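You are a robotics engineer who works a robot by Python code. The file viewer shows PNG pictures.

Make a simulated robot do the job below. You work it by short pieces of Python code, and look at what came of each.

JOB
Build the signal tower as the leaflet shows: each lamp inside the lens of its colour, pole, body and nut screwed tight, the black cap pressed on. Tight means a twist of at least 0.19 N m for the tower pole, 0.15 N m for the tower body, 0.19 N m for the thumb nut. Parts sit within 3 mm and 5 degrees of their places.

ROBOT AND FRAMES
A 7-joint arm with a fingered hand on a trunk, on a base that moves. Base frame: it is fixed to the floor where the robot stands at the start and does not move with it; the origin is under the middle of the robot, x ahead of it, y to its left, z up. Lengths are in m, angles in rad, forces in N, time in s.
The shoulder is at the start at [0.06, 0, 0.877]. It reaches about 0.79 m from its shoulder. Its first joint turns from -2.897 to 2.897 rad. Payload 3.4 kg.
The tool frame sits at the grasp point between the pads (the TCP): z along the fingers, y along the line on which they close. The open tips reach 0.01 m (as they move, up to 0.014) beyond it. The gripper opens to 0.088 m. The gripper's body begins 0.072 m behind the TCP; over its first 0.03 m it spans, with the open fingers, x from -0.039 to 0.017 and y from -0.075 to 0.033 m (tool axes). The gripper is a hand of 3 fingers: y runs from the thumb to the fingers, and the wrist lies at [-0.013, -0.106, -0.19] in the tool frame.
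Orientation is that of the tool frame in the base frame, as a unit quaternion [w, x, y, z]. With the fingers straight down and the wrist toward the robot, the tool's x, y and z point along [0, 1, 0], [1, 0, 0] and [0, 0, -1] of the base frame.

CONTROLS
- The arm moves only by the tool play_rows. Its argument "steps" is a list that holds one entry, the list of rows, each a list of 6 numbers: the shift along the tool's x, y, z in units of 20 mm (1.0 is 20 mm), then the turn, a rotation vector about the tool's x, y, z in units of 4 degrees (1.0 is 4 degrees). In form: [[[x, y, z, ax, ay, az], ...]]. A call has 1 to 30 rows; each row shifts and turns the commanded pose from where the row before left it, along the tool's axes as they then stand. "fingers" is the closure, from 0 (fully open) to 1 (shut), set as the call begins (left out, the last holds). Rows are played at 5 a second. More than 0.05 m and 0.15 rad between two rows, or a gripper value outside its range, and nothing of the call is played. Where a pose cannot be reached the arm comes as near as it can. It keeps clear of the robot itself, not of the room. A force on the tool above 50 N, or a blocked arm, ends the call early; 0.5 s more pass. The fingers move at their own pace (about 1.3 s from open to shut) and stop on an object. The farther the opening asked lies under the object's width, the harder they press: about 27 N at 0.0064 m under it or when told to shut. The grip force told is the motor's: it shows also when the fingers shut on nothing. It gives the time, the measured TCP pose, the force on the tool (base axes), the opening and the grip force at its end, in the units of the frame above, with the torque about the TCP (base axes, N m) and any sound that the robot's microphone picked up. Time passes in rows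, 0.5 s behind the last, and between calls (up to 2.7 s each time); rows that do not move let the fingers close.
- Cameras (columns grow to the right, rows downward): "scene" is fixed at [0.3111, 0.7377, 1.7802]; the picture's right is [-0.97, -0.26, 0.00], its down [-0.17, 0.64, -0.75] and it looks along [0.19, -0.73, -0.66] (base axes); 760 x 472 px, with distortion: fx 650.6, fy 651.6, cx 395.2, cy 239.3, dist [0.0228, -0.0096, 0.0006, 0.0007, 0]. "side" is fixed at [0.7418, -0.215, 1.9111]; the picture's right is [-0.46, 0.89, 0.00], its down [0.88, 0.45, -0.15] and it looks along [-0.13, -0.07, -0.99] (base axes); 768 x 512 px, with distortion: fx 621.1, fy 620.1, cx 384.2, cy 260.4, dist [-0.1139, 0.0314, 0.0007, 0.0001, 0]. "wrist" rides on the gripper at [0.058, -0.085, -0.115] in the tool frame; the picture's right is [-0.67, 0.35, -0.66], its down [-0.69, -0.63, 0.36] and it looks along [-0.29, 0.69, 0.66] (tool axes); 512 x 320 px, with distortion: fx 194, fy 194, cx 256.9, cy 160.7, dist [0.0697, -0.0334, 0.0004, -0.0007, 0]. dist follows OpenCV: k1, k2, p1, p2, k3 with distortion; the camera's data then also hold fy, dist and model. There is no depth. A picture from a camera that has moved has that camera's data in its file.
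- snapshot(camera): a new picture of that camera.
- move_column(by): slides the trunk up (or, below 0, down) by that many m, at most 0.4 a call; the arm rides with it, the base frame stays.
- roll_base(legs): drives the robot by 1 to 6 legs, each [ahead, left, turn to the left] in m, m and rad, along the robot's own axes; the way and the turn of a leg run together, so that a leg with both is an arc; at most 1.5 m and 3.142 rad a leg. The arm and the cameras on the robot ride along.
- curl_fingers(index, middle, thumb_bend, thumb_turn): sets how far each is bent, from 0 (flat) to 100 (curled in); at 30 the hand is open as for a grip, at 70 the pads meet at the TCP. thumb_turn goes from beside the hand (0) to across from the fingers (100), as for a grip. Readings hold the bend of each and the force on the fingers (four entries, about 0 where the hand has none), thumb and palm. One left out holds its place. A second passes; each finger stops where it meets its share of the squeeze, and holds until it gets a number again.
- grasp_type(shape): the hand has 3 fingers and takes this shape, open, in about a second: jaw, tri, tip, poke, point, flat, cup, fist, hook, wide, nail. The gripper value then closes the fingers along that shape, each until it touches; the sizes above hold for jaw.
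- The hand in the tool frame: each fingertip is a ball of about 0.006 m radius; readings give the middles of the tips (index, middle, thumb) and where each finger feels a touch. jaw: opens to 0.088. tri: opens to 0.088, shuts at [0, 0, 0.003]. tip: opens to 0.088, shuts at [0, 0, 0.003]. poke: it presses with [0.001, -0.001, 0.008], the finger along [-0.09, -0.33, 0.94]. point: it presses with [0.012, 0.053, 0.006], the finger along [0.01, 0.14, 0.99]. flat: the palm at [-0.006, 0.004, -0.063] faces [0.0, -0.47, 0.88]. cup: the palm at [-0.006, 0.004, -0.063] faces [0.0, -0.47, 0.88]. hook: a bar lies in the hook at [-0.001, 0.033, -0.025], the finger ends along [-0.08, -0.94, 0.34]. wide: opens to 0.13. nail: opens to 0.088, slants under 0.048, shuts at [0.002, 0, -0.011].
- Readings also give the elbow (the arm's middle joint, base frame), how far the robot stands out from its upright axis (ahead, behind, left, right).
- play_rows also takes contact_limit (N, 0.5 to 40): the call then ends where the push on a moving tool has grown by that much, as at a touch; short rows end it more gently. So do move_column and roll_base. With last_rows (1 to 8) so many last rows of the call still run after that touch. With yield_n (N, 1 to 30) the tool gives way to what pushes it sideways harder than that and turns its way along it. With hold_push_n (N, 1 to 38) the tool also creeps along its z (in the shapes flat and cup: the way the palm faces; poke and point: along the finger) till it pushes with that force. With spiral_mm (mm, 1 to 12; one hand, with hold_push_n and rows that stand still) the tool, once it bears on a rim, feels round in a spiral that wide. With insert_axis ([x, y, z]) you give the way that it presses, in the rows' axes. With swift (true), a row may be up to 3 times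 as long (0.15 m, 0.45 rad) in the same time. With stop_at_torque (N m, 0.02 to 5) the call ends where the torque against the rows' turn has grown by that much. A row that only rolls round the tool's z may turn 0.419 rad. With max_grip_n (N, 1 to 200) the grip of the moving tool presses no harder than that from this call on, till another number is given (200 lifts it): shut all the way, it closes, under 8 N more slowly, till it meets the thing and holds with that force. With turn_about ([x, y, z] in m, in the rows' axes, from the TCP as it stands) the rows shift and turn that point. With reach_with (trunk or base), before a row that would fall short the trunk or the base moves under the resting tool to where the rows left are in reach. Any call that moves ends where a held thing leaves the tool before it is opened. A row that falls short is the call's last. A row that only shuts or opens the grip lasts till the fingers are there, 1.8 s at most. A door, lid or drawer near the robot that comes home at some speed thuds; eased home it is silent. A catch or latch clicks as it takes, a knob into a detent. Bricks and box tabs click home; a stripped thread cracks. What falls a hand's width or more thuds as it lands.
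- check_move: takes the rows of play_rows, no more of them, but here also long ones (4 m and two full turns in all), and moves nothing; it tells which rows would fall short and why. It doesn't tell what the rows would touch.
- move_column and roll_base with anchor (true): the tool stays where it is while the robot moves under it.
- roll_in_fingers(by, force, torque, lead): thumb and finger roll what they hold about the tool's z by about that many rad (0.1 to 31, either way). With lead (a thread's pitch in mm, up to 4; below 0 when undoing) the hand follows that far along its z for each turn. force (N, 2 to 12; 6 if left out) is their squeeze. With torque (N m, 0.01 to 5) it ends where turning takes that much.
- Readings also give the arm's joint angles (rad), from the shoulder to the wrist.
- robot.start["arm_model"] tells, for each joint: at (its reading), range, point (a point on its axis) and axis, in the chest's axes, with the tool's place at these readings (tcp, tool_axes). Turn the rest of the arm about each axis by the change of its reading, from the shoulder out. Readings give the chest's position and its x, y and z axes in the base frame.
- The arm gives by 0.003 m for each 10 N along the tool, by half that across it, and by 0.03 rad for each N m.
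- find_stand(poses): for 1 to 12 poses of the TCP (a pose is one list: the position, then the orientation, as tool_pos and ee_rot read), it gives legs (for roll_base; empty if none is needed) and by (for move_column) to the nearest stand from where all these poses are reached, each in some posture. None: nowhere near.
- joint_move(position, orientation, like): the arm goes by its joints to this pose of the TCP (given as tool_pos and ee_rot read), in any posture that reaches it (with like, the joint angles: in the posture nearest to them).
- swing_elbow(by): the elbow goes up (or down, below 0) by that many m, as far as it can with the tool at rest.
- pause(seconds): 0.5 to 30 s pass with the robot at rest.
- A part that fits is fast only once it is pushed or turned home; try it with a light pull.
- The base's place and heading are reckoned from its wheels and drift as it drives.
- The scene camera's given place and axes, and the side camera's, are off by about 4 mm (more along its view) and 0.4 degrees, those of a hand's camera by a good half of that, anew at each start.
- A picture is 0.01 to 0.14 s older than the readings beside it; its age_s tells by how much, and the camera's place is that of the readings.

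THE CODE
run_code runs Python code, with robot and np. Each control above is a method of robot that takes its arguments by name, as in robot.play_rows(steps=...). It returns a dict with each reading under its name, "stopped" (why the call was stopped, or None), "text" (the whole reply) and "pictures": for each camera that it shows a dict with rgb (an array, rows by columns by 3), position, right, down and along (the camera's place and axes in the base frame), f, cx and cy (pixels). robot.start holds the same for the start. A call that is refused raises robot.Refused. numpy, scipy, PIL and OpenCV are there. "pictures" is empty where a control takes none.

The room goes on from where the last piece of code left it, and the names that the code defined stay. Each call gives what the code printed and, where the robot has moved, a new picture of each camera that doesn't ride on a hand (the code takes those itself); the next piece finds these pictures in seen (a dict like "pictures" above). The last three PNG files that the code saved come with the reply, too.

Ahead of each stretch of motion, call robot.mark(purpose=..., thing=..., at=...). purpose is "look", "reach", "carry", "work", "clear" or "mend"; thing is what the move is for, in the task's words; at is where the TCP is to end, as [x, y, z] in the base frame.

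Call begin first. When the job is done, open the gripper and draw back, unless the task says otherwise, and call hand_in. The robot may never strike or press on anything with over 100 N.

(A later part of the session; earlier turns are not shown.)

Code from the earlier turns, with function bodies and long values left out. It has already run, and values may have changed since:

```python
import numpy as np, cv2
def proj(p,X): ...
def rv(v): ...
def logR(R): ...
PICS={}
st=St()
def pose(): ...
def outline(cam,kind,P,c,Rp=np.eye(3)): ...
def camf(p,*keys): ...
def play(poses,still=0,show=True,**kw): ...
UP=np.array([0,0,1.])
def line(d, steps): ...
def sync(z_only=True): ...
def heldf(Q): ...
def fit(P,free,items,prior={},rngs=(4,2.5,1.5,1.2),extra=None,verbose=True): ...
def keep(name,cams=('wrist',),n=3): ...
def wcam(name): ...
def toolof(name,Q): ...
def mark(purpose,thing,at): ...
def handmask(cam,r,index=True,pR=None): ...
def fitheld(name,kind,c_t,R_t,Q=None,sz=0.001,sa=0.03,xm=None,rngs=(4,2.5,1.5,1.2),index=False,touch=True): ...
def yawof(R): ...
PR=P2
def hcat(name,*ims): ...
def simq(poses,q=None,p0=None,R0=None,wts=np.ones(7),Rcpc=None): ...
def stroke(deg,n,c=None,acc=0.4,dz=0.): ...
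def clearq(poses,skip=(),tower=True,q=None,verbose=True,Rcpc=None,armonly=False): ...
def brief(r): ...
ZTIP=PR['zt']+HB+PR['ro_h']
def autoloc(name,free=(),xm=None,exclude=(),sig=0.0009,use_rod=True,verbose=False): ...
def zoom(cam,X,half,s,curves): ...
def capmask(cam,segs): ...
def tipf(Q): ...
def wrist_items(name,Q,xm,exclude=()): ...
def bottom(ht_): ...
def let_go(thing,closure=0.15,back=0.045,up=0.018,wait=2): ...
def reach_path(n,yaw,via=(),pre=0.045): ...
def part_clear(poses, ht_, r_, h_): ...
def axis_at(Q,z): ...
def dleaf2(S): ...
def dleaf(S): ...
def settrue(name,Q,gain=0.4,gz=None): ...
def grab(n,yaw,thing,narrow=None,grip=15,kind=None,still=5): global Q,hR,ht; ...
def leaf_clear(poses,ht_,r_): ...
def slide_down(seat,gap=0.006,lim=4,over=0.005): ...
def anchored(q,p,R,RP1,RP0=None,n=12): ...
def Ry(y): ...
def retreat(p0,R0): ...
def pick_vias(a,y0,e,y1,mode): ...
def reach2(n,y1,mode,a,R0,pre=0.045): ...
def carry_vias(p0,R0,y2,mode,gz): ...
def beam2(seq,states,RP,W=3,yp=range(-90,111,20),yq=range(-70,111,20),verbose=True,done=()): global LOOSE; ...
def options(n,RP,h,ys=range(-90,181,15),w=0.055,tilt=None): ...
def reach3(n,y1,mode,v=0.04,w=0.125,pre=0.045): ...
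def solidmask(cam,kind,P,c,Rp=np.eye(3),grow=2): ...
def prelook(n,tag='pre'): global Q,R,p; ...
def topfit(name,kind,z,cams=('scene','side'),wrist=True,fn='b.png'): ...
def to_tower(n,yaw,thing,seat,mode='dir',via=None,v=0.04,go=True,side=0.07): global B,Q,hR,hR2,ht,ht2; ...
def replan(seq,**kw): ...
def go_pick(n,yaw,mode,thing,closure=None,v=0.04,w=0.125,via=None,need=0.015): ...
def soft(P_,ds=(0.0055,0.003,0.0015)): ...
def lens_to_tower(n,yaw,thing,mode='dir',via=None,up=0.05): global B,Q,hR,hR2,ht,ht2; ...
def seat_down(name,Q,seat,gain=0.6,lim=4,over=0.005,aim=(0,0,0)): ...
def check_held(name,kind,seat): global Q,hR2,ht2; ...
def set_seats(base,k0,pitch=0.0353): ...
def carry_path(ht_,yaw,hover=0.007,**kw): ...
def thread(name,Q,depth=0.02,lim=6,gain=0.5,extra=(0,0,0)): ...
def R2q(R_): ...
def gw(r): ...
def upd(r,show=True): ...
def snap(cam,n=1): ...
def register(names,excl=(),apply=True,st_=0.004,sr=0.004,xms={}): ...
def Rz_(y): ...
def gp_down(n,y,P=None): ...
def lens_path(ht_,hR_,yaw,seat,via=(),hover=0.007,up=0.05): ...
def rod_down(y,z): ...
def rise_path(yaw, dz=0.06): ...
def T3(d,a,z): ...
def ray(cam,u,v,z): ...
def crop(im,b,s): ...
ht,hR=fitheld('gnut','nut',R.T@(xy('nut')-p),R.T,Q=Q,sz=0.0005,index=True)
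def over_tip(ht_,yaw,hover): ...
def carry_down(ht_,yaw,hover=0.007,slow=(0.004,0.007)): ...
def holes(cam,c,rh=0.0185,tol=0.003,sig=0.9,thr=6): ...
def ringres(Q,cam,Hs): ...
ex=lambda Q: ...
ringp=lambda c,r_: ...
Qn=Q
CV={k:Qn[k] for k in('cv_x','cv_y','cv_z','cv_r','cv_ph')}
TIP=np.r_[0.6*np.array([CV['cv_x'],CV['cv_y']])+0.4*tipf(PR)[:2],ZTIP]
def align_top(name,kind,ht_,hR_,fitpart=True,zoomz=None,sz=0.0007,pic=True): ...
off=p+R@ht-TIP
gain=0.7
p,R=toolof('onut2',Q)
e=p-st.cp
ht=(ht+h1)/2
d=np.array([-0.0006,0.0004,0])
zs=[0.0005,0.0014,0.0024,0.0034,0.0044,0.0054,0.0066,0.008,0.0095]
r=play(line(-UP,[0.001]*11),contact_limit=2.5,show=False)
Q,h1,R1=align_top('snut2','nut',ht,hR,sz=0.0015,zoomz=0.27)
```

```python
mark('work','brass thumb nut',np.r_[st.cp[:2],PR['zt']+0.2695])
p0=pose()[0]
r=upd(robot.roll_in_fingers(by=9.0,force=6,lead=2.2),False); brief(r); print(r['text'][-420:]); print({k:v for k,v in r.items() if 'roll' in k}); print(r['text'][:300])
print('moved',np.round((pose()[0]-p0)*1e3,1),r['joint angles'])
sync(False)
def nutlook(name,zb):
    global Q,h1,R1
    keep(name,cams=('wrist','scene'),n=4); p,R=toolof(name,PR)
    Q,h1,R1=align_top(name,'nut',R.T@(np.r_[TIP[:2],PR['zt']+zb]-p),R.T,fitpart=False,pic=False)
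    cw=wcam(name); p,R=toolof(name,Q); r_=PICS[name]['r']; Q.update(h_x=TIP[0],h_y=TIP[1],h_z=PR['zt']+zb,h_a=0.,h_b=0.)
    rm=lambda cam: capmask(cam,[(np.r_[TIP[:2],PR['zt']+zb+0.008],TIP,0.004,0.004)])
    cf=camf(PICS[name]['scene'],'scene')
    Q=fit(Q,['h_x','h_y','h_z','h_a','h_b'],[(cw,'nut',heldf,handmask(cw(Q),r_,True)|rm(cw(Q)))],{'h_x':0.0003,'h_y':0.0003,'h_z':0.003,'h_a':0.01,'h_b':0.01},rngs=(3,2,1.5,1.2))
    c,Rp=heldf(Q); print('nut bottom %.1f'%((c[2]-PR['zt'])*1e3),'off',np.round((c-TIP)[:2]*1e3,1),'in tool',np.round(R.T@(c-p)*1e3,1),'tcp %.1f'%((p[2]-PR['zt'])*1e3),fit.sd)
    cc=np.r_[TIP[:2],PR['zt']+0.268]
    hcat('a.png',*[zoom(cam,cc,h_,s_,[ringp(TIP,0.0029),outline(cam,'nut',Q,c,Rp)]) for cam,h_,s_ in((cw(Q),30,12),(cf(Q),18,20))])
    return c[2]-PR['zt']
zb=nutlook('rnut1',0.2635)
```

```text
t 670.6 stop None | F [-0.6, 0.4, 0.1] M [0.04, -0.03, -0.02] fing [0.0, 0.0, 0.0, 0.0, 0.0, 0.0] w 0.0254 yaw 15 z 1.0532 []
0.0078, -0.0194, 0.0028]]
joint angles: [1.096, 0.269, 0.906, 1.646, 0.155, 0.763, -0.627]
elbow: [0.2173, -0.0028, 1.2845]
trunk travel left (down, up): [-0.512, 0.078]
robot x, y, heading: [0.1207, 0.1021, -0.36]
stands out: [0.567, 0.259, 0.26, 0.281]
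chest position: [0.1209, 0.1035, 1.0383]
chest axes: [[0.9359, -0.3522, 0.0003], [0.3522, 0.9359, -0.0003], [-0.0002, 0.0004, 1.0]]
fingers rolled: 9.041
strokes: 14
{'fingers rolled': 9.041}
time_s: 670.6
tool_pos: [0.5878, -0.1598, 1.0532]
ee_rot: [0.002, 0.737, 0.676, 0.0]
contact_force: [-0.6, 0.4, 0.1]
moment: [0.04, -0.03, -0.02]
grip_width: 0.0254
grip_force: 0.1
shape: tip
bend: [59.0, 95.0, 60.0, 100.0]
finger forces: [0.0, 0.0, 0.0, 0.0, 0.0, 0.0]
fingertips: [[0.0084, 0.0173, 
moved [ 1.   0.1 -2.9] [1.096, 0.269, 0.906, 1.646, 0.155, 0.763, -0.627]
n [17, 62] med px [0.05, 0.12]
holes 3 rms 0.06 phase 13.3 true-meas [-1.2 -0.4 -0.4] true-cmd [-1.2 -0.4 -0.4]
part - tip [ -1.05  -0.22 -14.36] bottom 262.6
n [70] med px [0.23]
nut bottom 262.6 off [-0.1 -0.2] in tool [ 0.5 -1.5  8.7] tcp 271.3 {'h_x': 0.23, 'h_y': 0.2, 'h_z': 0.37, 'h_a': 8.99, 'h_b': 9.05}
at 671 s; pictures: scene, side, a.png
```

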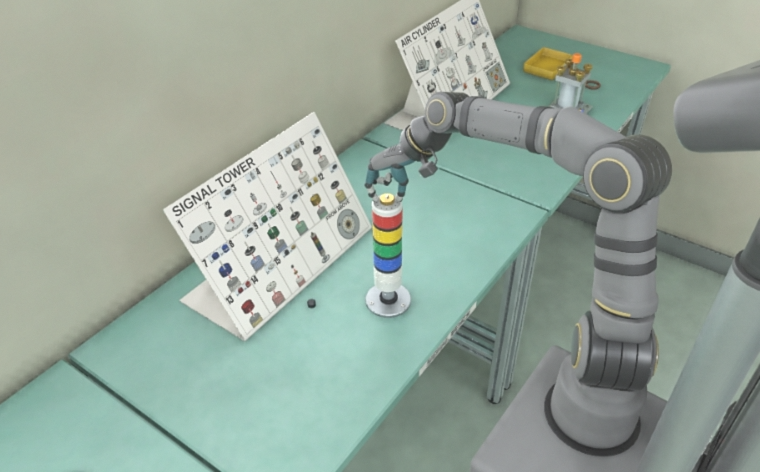

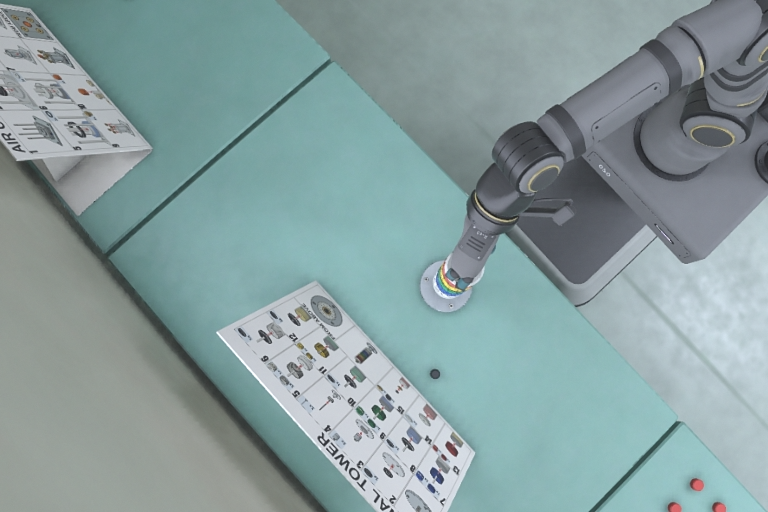

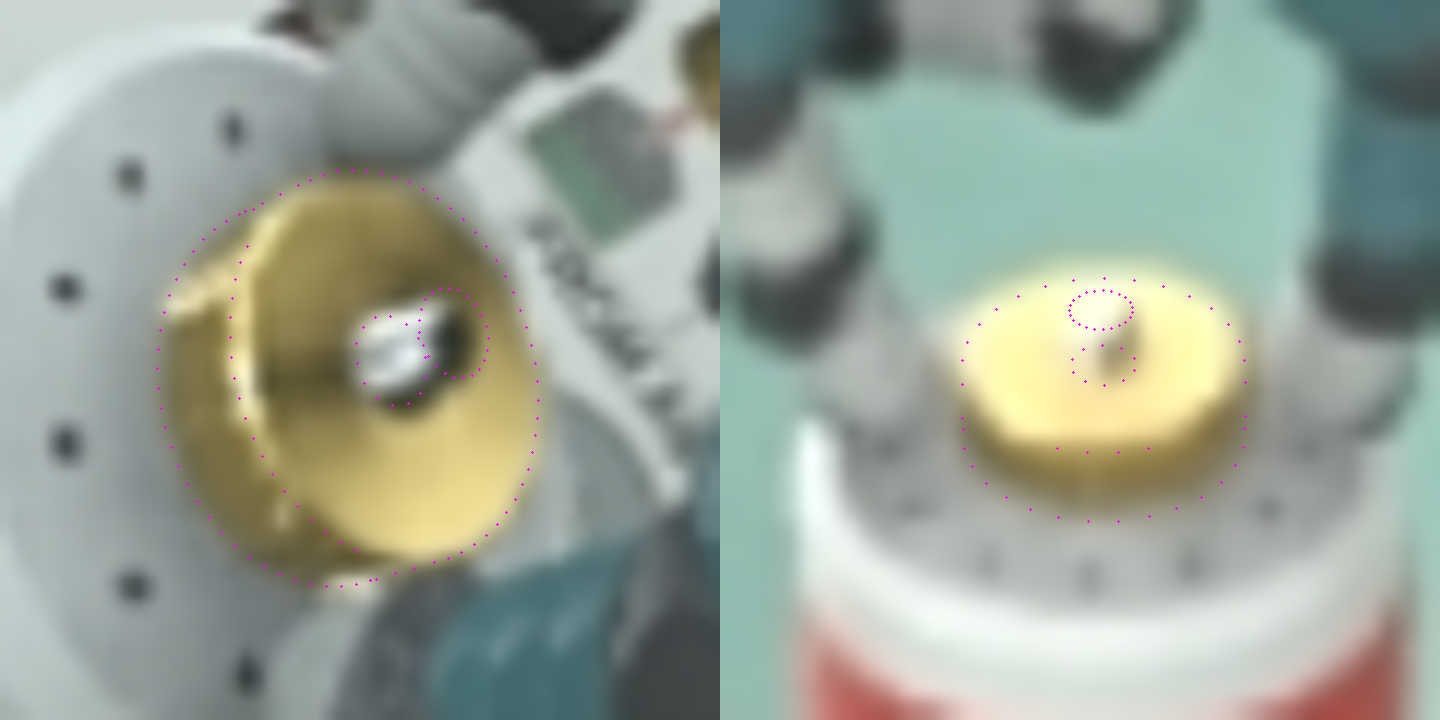

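```python
p0=pose()[0]
r=upd(robot.roll_in_fingers(by=18.8,force=6,lead=0.8),False); brief(r); print(r['text'][-200:]); print(r['text'][:200])
print('moved',np.round((pose()[0]-p0)*1e3,1),r['joint angles'],r['fingertips'])
sync(False)
zb=nutlook('rnut2',0.2605)
```

```text
t 735.3 stop None | F [0.4, -0.2, 0.4] M [0.01, 0.02, -0.01] fing [0.8, 0.0, 0.1, 0.1, 0.1, 0.0] w 0.0368 yaw 0 z 1.0512 []
s out: [0.569, 0.259, 0.26, 0.281]
chest position: [0.121, 0.1036, 1.0382]
chest axes: [[0.9359, -0.3522, 0.0003], [0.3522, 0.9359, -0.0004], [-0.0001, 0.0005, 1.0]]
fingers rolled: 13.928
strokes: 20
time_s: 735.3
tool_pos: [0.5891, -0.1436, 1.0512]
ee_rot: [-0.002, 0.818, 0.575, -0.002]
contact_force: [0.4, -0.2, 0.4]
mean force: [-0.93, 0.69, 2.02]
moment: [0.01, 0.02, -0.01]
grip_width: 0.0368

moved [ 1.3 16.2 -2. ] [0.677, 0.117, 0.492, 1.747, 0.122, 0.665, -0.293] [[-0.0004, 0.0233, 0.0025], [-0.0073, -0.0036, -0.0401], [0.0003, -0.0244, 0.0026]]
n [18, 62] med px [0.1, 0.1]
holes 3 rms 0.06 phase 8.1 true-meas [-0.1 -0.3 -1.3] true-cmd [-0.1 -0.3 -1.3]
part - tip [  0.44   0.38 -17.55] bottom 259.4
n [43] med px [0.19]
nut bottom 260.7 off [-0.2 -0.2] in tool [-16.1   1.7   7.7] tcp 268.5 {'h_x': 0.22, 'h_y': 0.25, 'h_z': 0.38, 'h_a': 9.21, 'h_b': 9.65}
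at 735 s; pictures: scene, side, a.png
```

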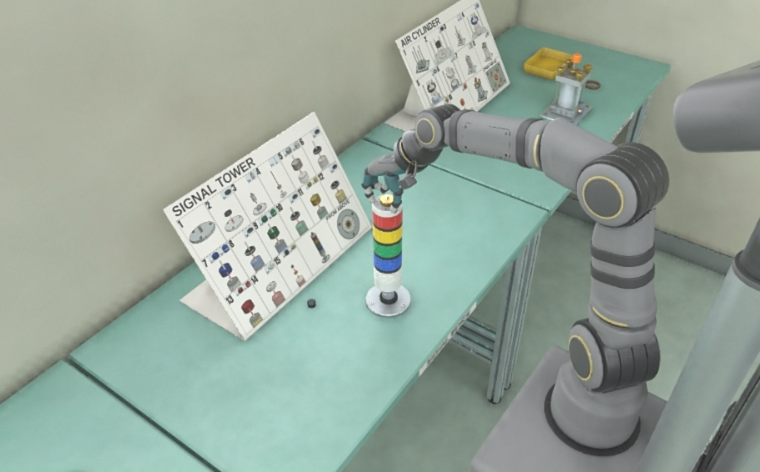

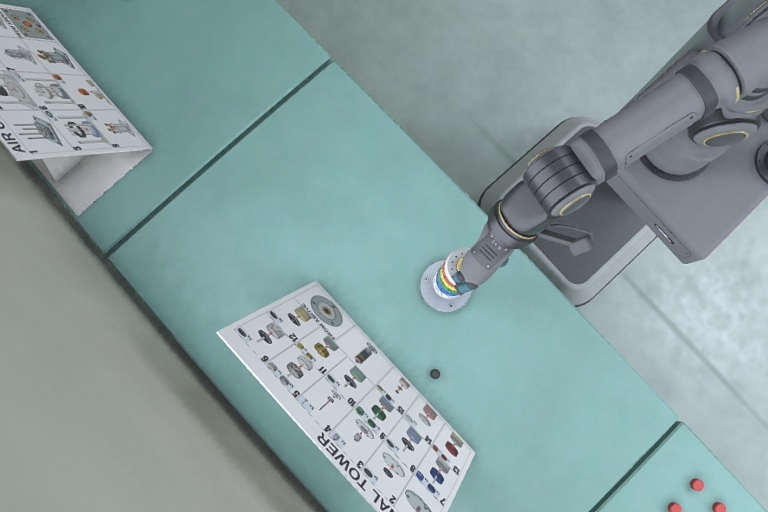

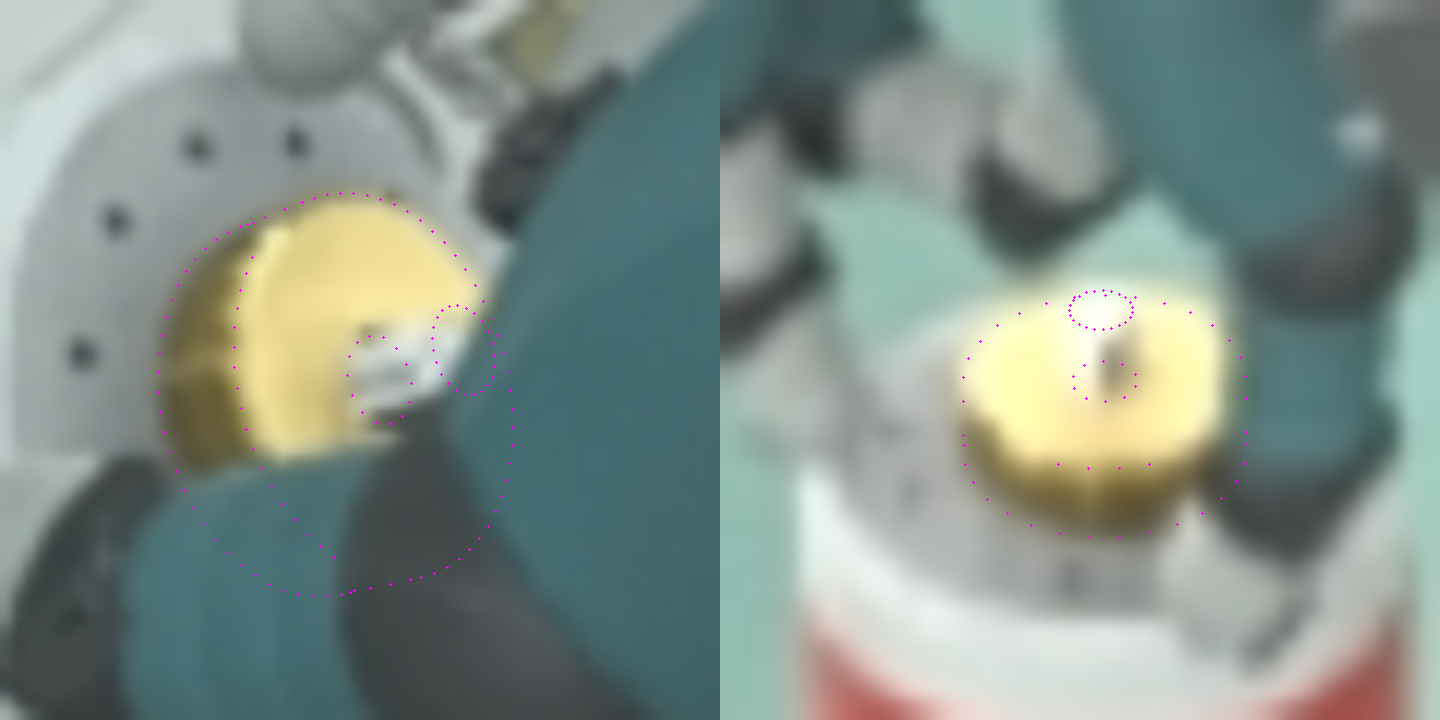

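```python
Qr=Q; p,R=toolof('rnut2',Qr); pm,Rm=pose(); st.cp,st.cR=pm.copy(),Rm.copy()
print('tilt',np.round(logR(Rm@Rz_(yawof(Rm)).T)*1e3,1),'yaw',yawof(Rm))
Y0=6
NC=np.r_[TIP[:2]-0.0001,0]-np.r_[(p-pm)[:2],0]*0.7     # nut axis in the readings' frame
Rt=Rz_(Y0); t=NC+Rt@np.array([-0.0005,0.0014,0]); t[2]=pm[2]+0.0002
W=[(pm+(t-pm)*np.array([0.08,0.08,0])+Rm[:,1]*0.0012+UP*0.0015,Rm)]
for f_,dz in((0.3,0.0022),(0.6,0.002),(0.85,0.0013),(0.97,0.0006),(1,0.0)):
    W.append((pm+(t-pm)*f_+Rm[:,1]*0.001*(1-f_)+UP*dz,rv(logR(Rt@Rm.T)*f_)@Rm))
st_save=(st.cp,st.cR); 
q_=simq(W); c=NC.copy(); S_=[(c+rv(UP*np.radians(-d))@(t-c),rv(UP*np.radians(-d))@Rt) for d in np.arange(2.4,80,2.4)]
clearq(S_,q=q_[-1],armonly=True); print(np.round(np.array(simq(S_,q_[-1]))[::6],2))
mark('mend','brass thumb nut',t)
r=play(W,fingers=0.53,contact_limit=4,show=False); brief(r); print(r['fingertips'],r.get('touch'))
if r['stopped']: sync(False)
zb=nutlook('rnut3',0.2605)
```

```text
tilt [1.  5.6 0. ] yaw 0.04298275003851434
n 33 err 0 lim 0.73(j6) step 0.08 q [ 0.23  0.32  0.33  1.48 -0.77  1.28  1.54] sw -6 | trod 51(r32,s14), tower 66(r22,s14), leaf 243(r0,s3), cap 284(r0,s0)
[[ 0.72  0.15  0.49  1.71  0.2   0.69 -0.45]
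 [ 0.62  0.11  0.44  1.75 -0.06  0.65  0.01]
 [ 0.51  0.11  0.4   1.74 -0.35  0.7   0.5 ]
 [ 0.41  0.15  0.38  1.71 -0.57  0.83  0.91]
 [ 0.33  0.21  0.36  1.63 -0.7   1.01  1.23]
 [ 0.25  0.29  0.34  1.53 -0.76  1.21  1.47]]
rows 6 meas-cmd mm [ 1.5 -0.8  0.1] mrad [ 2.5 -3.2  0.6]
  t 736.8 stop None | F [0.1, -1.3, 0.2] M [-0.02, 0.03, -0.03] fing [0.0, 0.1, 0.0, 0.0, 0.0, 0.0] w 0.041 yaw 6 z 1.0515 []
[[0.001, 0.0269, 0.0035], [-0.0073, -0.0036, -0.0401], [0.0003, -0.0267, 0.0025]] None
n [18, 61] med px [0.05, 0.13]
holes 4 rms 0.08 phase 8.6 true-meas [-1.9  0.  -1.2] true-cmd [-0.5 -0.7 -1.1]
part - tip [ -0.95   0.25 -17.48] bottom 259.4
n [85] med px [0.27]
nut bottom 260.4 off [-0.1 -0.2] in tool [ 1.  -1.2  8.4] tcp 268.8 {'h_x': 0.2, 'h_y': 0.22, 'h_z': 0.37, 'h_a': 8.75, 'h_b': 9.14}
at 737 s; pictures: scene, side, a.png
```

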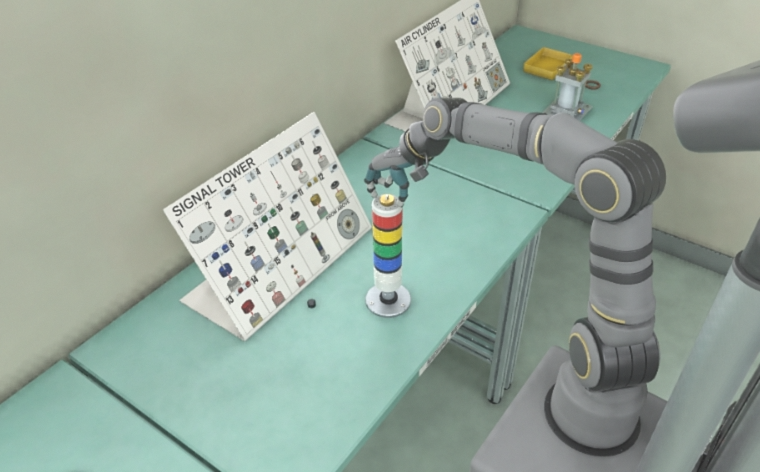

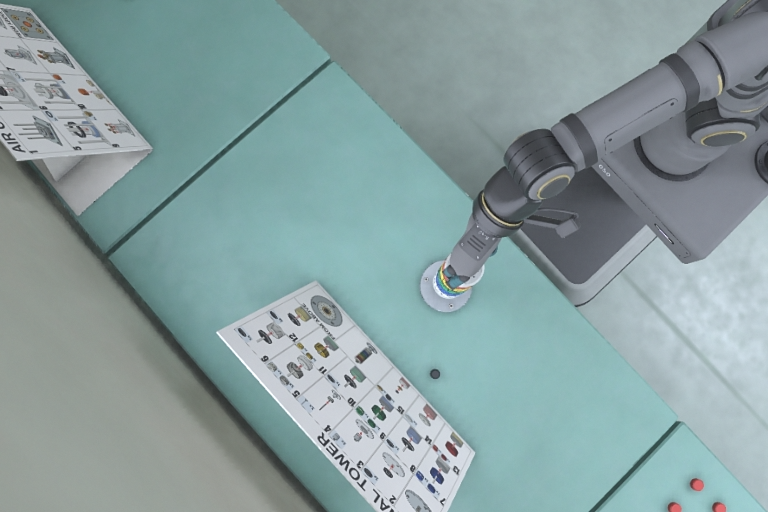

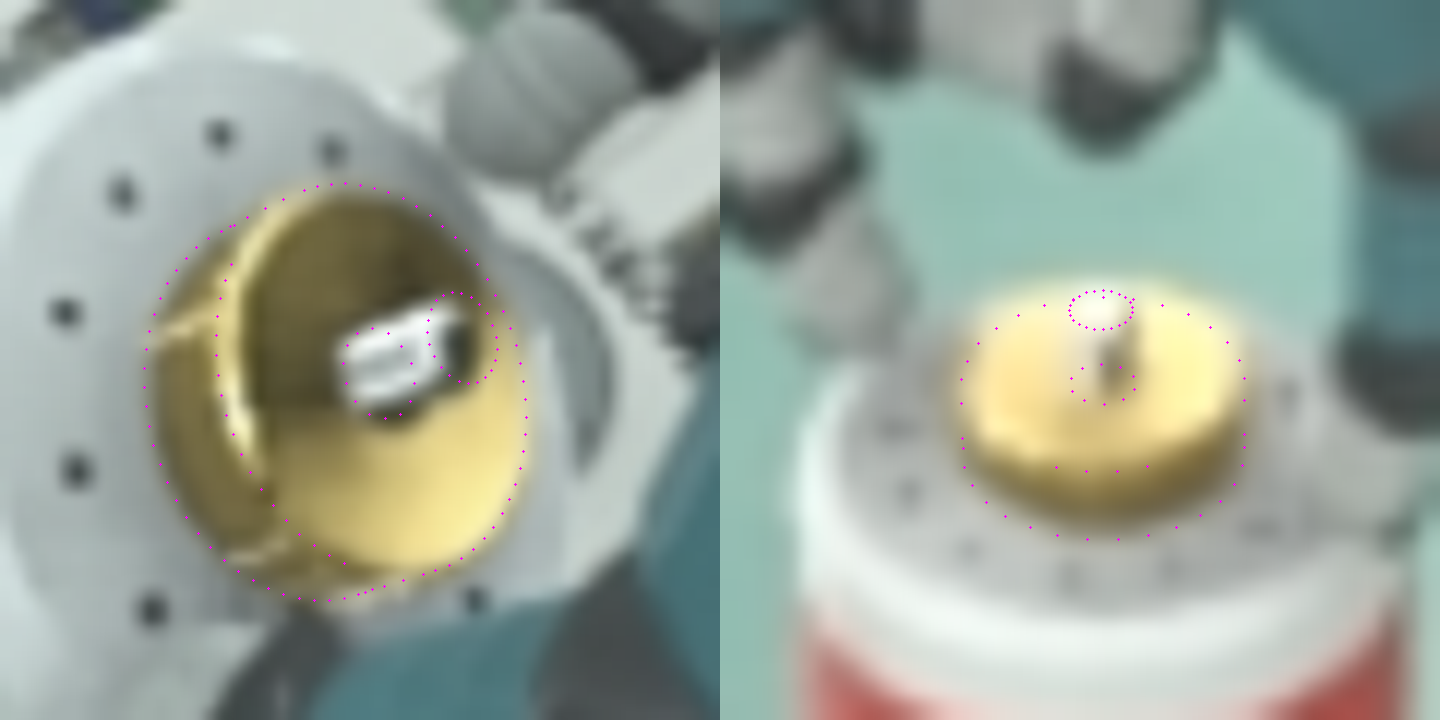

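```python
mark('work','brass thumb nut',st.cp)
r=play([(st.cp-UP*0.0004,st.cR)],still=7,fingers=1.0,max_grip_n=200,show=False); brief(r); print(r['fingertips'],r.get('touch'),r['grip_force'],r.get('mean force'))
```

```text
rows 8 meas-cmd mm [ 1.2 -0.4  0.3] mrad [ 2.8 -0.3  0.6]
  t 738.4 stop stopped in row 4: the held thing left the tool; the commanded pose is now the measured one | F [-0.3, 0.3, 0.5] M [-0.01, 0.01, -0.03] fing [0.3, 0.0, 0.0, 0.0, 1.2, 0.1] w 0.0304 yaw 6 z 1.0513 []
[[0.0012, 0.018, 0.0021], [-0.0071, -0.0026, -0.0424], [0.0005, -0.0194, 0.0021]] [[0.0002, 0.0116, 0.0021], None, [0.0026, -0.0174, 0.005]] 6.4 [-2.58, 0.2, 2.67]
at 738 s; pictures: scene, side
```

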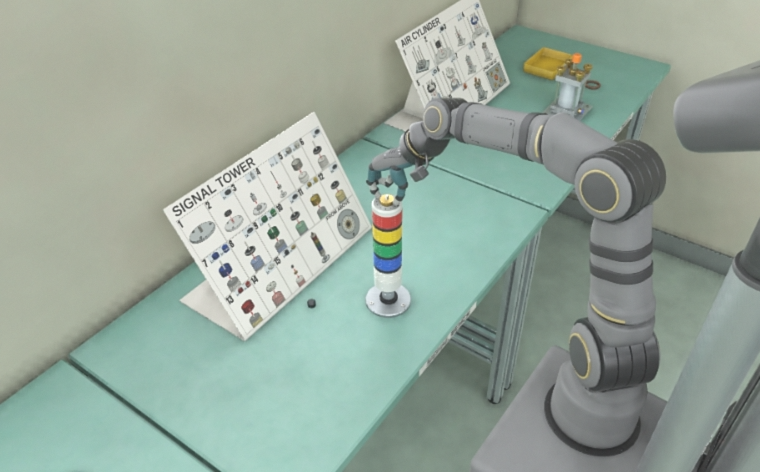

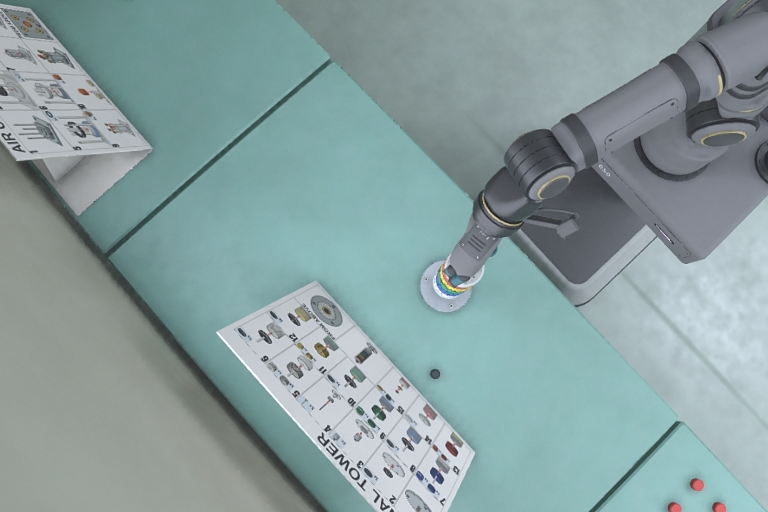

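```python
sync(False)
r=play([],still=7,fingers=1.0,max_grip_n=200,show=False); brief(r); print(r['fingertips'],r.get('touch'),r['grip_force'],r.get('mean force'))
zb=nutlook('rnut4',0.2603)
```

```text
rows 7 meas-cmd mm [-0.2 -0.1  0.4] mrad [-0.3 -2.8 -0. ]
  t 740.4 stop None | F [-0.8, 1.1, 1.3] M [0.03, 0.02, 0.02] fing [13.5, 0.0, 0.0, 0.0, 14.9, 0.1] w 0.023 yaw 6 z 1.0517 []
[[0.0033, 0.0163, 0.0034], [-0.0066, -0.0021, -0.0491], [-0.0011, -0.0176, 0.0029]] [[0.002, 0.0128, 0.003], None, [0.0001, -0.0142, 0.0025]] 17.8 [-1.27, -0.21, 1.26]
n [18, 61] med px [0.07, 0.22]
holes 3 rms 0.02 phase 8.6 true-meas [-2.3 -0.4 -0.9] true-cmd [-2.5 -0.5 -0.5]
part - tip [ -1.33  -0.25 -17.36] bottom 259.6
n [43] med px [0.27]
nut bottom 260.9 off [-0.1 -0.1] in tool [ 1.5 -0.4  8.4] tcp 269.3 {'h_x': 0.24, 'h_y': 0.24, 'h_z': 0.41, 'h_a': 9.06, 'h_b': 9.62}
at 740 s; pictures: scene, side, a.png
```

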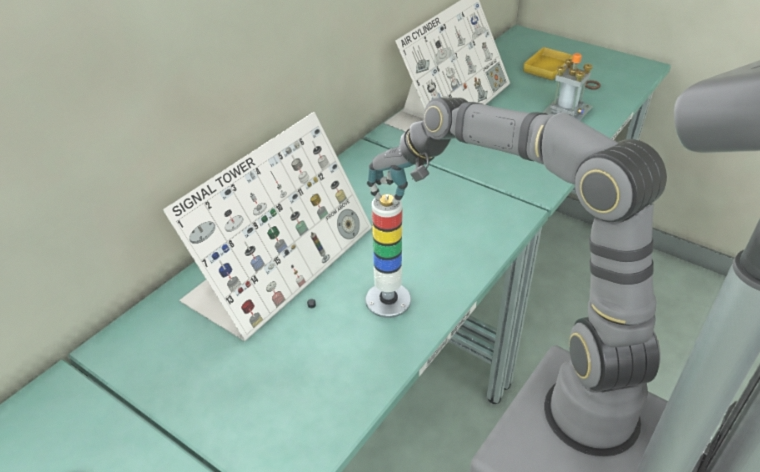

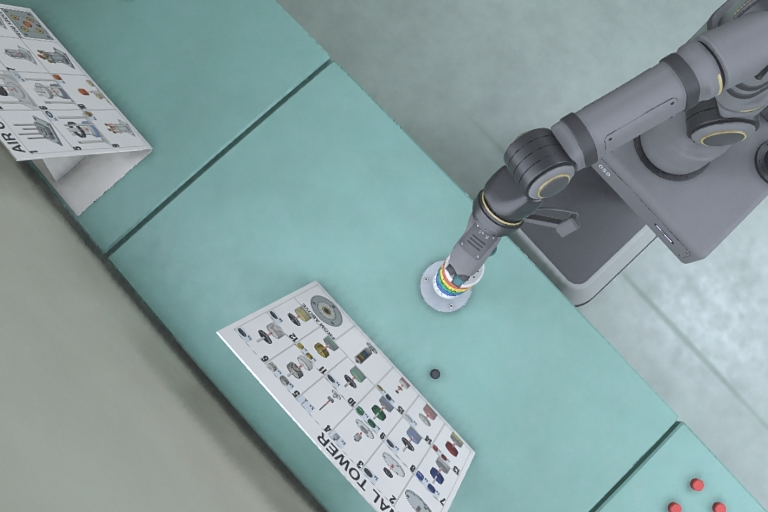

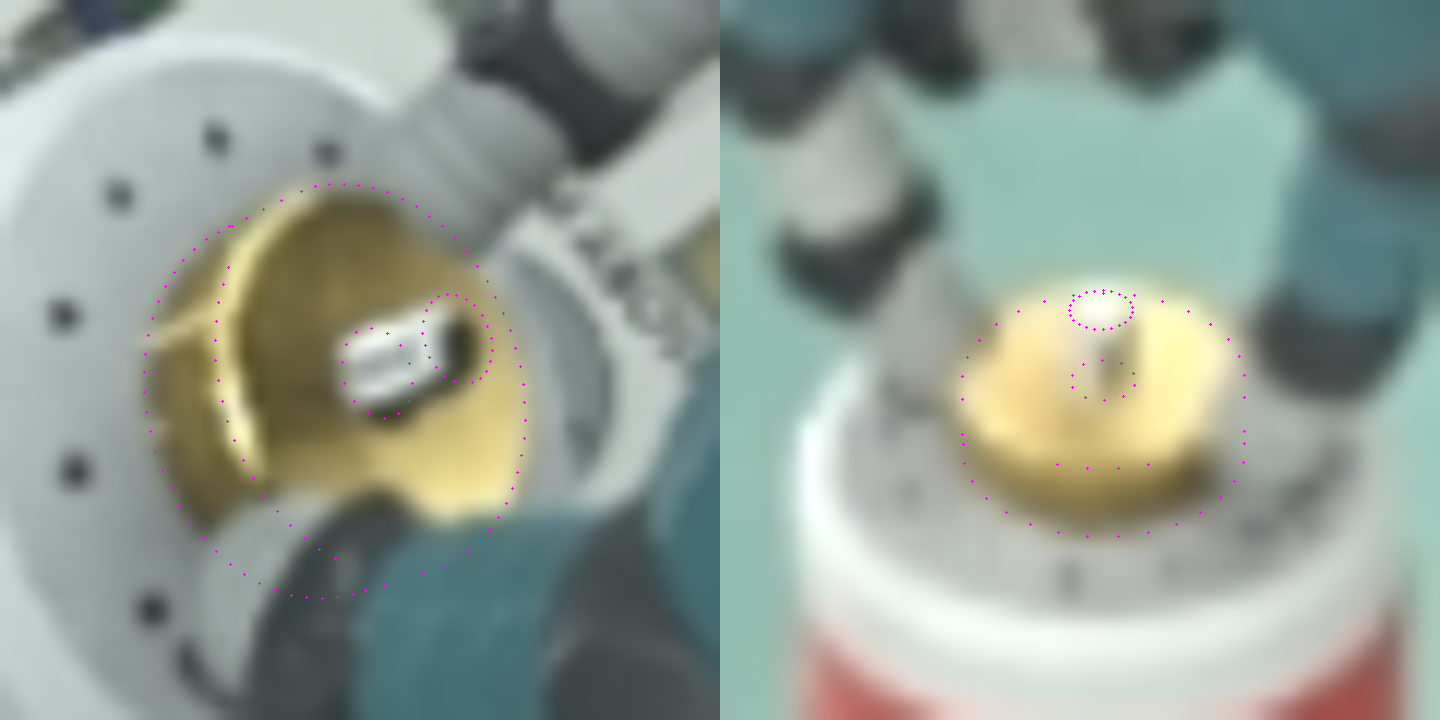

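```python
c=st.cp+st.cR@np.array([0.0012,-0.0006,0])
S_=stroke(-60,26,c=c,acc=0.5,dz=-0.0005)
y0=yawof(pose()[1])
r=play(S_,stop_at_torque=0.25,show=False); brief(r); print(r['fingertips'],r.get('touch'),r['grip_force'],'turned %.1f'%(y0-yawof(pose()[1])))
if r['stopped']: sync(False)
zb=nutlook('tnut1',0.2603)
```

```text
rows 26 meas-cmd mm [5.6 2.3 2.4] mrad [ -7.1 -14.5 230.9]
  t 747.7 stop stopped in row 23: the torque grew by the amount asked; the commanded pose is now the measured one | F [5.6, 1.6, -1.5] M [0.02, -0.01, 0.14] fing [24.9, 0.0, 0.1, 0.0, 27.1, 0.1] w 0.0159 yaw -41 z 1.0532 []
[[0.0029, 0.0107, 0.0017], [-0.007, -0.0025, -0.05], [-0.0108, -0.0092, -0.0013]] [[-0.0005, 0.0105, 0.0065], None, [-0.0115, -0.0133, 0.006]] 26.9 turned 46.8
n [20, 62] med px [0.09, 0.21]
holes 2 rms 0.12 phase 4.6 true-meas [-0.5  0.5 -0.6] true-cmd [-0.5  0.5 -0.6]
part - tip [  0.26   0.3  -17.42] bottom 259.5
n [51] med px [0.27]
nut bottom 260.8 off [-0.2 -0. ] in tool [-6.8 -1.4 10.2] tcp 271.1 {'h_x': 0.16, 'h_y': 0.29, 'h_z': 0.43, 'h_a': 9.19, 'h_b': 9.43}
at 748 s; pictures: scene, side, a.png
```

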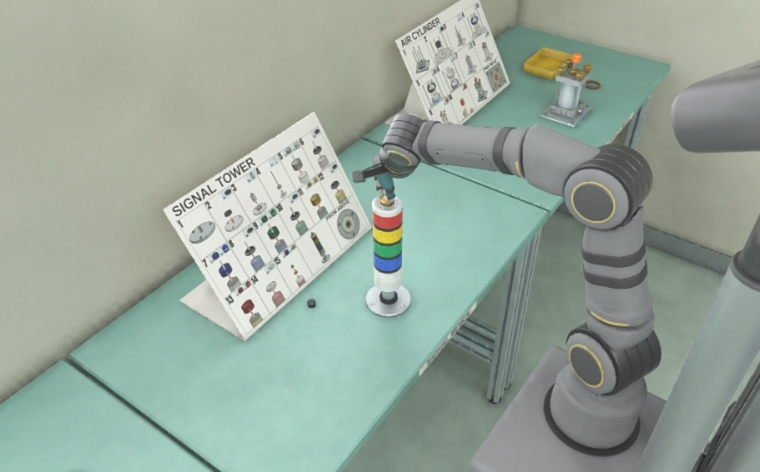

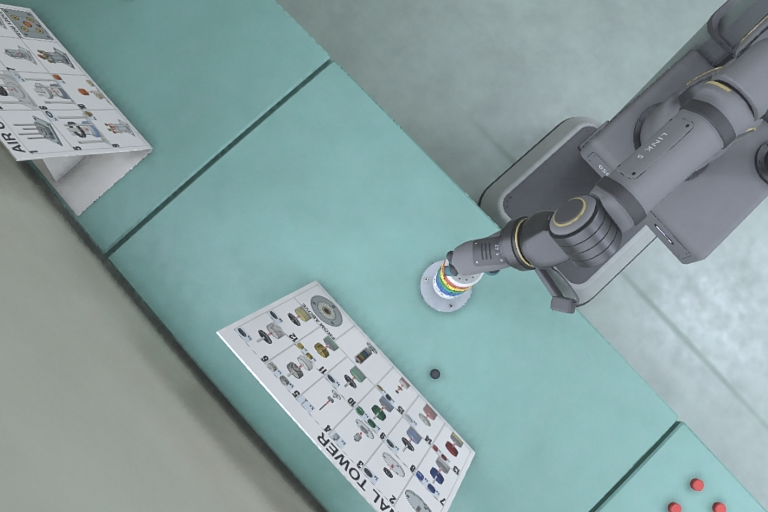

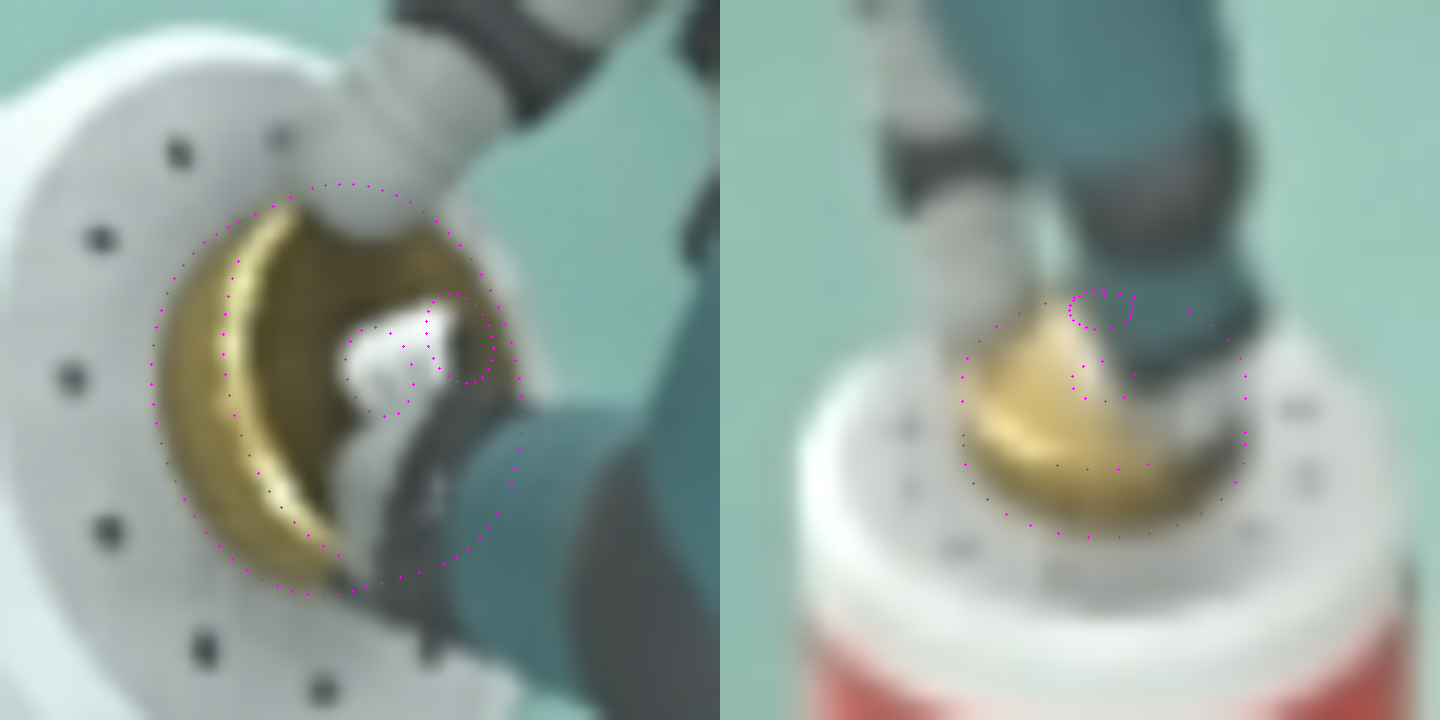

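```python
p,R=toolof('tnut1',Q); pm,Rm=pose(); st.cp,st.cR=pm.copy(),Rm.copy()
NC=np.r_[TIP[:2]-0.0001,0]-np.r_[(p-pm)[:2],0]*0.6
Rt=Rz_(-20); t=NC+Rt@np.array([-0.0006,0.0008,0]); t[2]=1.0514
W=[(pm,Rm),(pm,Rm)]
for f_,fz in((0.15,0),(0.4,0),(0.68,0.15),(0.9,0.55),(1,1.0)):
    d=t-pm; W.append((pm+d*np.array([f_,f_,fz]),rv(logR(Rt@Rm.T)*f_)@Rm))
clearq(W,armonly=True)
mark('mend','brass thumb nut',t)
r=play(W,fingers=0.53,show=False); brief(r); print(r['fingertips'],r.get('touch'))
if r['stopped']: sync(False)
CV['cv_ph']=np.radians(4.)
zb=nutlook('rnut5',0.2605)
```

```text
n 7 err 0 lim 0.81(j4) step 0.18 q [ 0.53  0.1   0.39  1.76 -0.24  0.66  0.32] sw -2 | trod 51(r6,s14), tower 66(r6,s14), leaf 247(r6,s3), cap 288(r6,s0)
rows 7 meas-cmd mm [-1.8 -0.4  1.1] mrad [ 0.  -0.  -6.4]
  t 751.3 stop None | F [0.3, -0.4, 0.5] M [-0.02, 0.0, -0.01] fing [0.0, 0.0, 0.0, 0.0, 0.1, 0.0] w 0.0417 yaw -20 z 1.0525 []
[[-0.0004, 0.0275, 0.0042], [-0.0071, -0.0023, -0.0398], [0.0005, -0.0283, 0.0031]] None
n [18, 61] med px [0.06, 0.19]
holes 5 rms 0.08 phase 3.4 true-meas [-1.1  0.2 -0.9] true-cmd [-2.9 -0.1  0.2]
part - tip [ -0.4    0.58 -17.33] bottom 259.6
n [86] med px [0.29]
nut bottom 260.5 off [-0.1 -0.1] in tool [2.6 0.9 9.7] tcp 270.1 {'h_x': 0.14, 'h_y': 0.27, 'h_z': 0.38, 'h_a': 8.75, 'h_b': 9.44}
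at 751 s; pictures: scene, side, a.png
```

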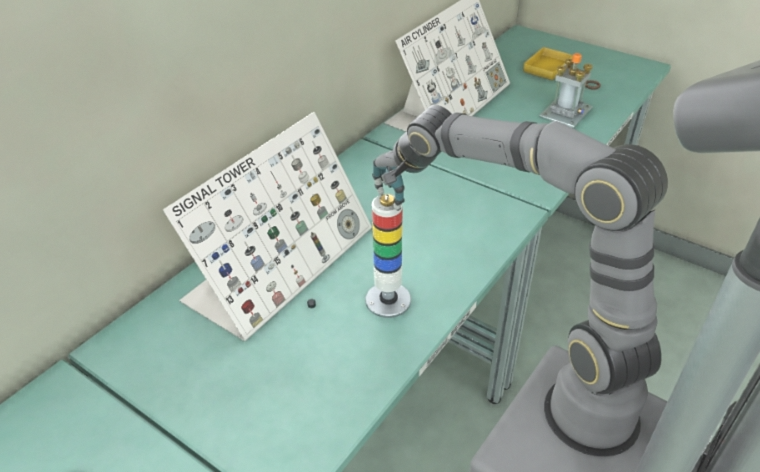

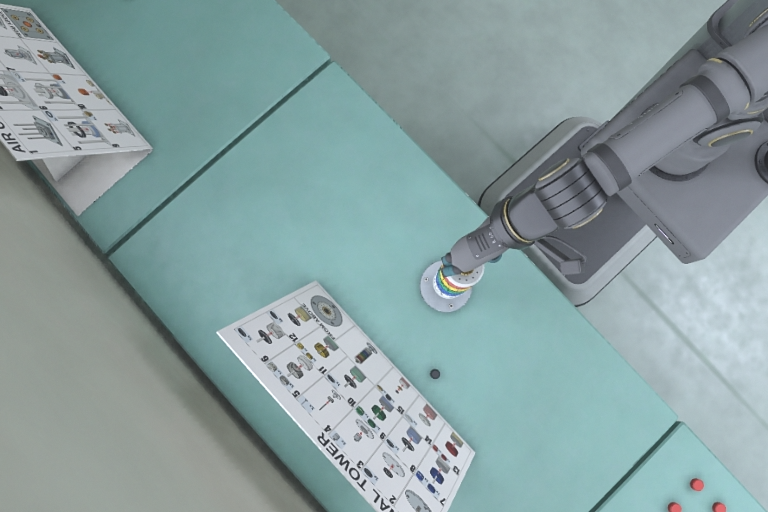

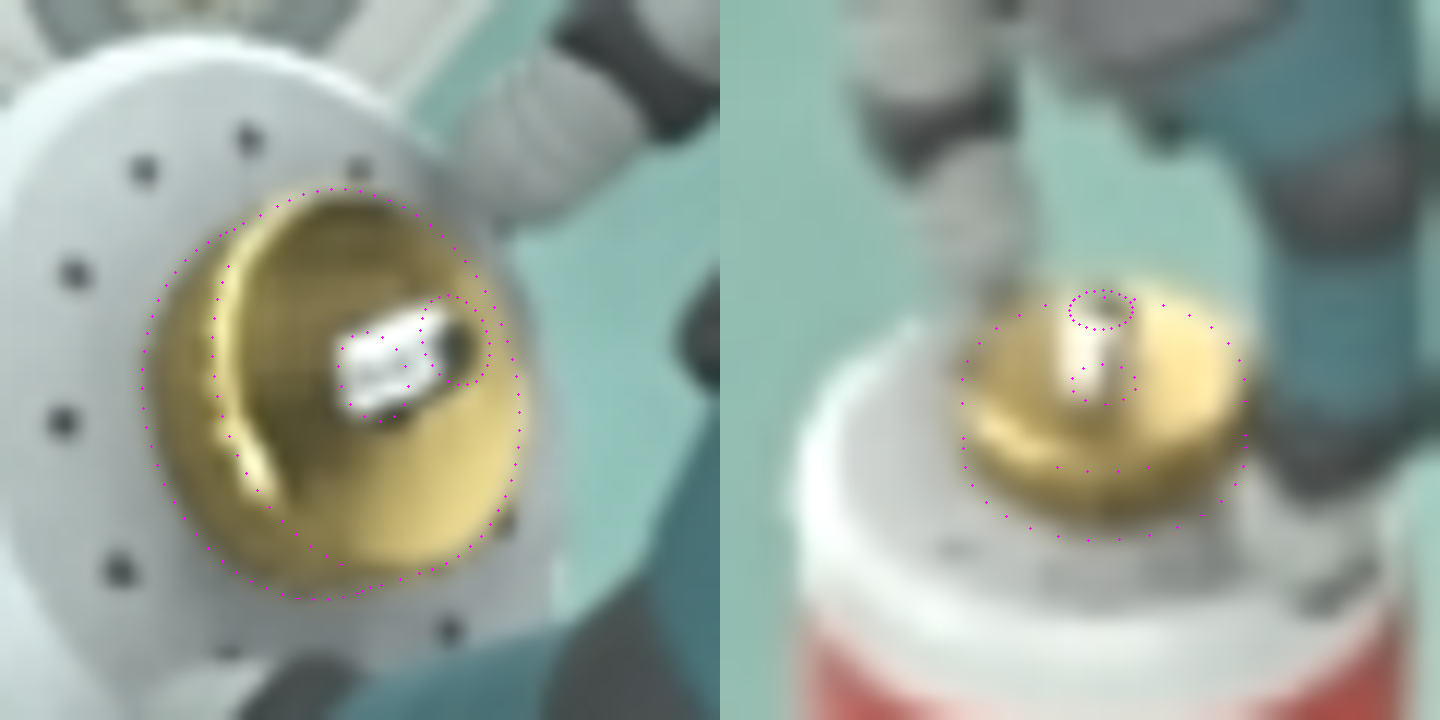

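```python
pm,Rm=pose(); e=pm-st.cp; st.cp=st.cp+e*0.6
d=st.cR@np.array([0.0022,0.0012,0]); tz=1.0510-st.cp[2]
r=play([(st.cp+d*0.6+UP*tz*0.3,st.cR),(st.cp+d+UP*tz*0.75,st.cR),(st.cp+d+UP*tz,st.cR)],show=False); brief(r); print(r['fingertips'],r.get('touch'))
mark('work','brass thumb nut',st.cp)
r=play([],still=8,fingers=1.0,max_grip_n=200,show=False); brief(r); print(r['fingertips'],r.get('touch'),r['grip_force'],r.get('mean force'))
if r['stopped']: sync(False)
zb=nutlook('rnut6',0.2605)
```

```text
rows 3 meas-cmd mm [-2.   0.5  1. ] mrad [-3.5  2.8 -4.7]
  t 752.1 stop None | F [0.5, -0.1, -0.1] M [0.02, 0.0, 0.01] fing [0.0, 0.0, 0.1, 0.0, 0.0, 0.1] w 0.0417 yaw -20 z 1.052 []
[[-0.0004, 0.0275, 0.0042], [-0.0071, -0.0023, -0.0398], [0.0005, -0.0283, 0.0031]] None
rows 8 meas-cmd mm [-2.2  0.5 -0.3] mrad [-2.7  1.  -6.4]
  t 754.7 stop None | F [-1.2, -0.2, 0.9] M [0.01, -0.05, -0.03] fing [11.0, 0.0, 0.0, 0.0, 11.2, 0.1] w 0.0216 yaw -20 z 1.0507 []
[[0.0, 0.0169, 0.0034], [-0.0059, -0.0031, -0.0483], [0.0004, -0.0149, 0.0022]] [[0.0007, 0.0152, 0.004], None, [0.0005, -0.0109, 0.0025]] 12.0 [-0.13, -0.08, 0.77]
n [18, 62] med px [0.09, 0.19]
holes 4 rms 0.04 phase 3.2 true-meas [-0.9  0.  -0. ] true-cmd [-3.   0.6 -0.3]
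part - tip [ -0.22  -0.02 -16.88] bottom 260.0
n [41] med px [0.29]
nut bottom 261.0 off [-0.1 -0.1] in tool [0.9 0.9 8.2] tcp 269.2 {'h_x': 0.21, 'h_y': 0.28, 'h_z': 0.43, 'h_a': 9.14, 'h_b': 9.77}
at 755 s; pictures: scene, side, a.png
```

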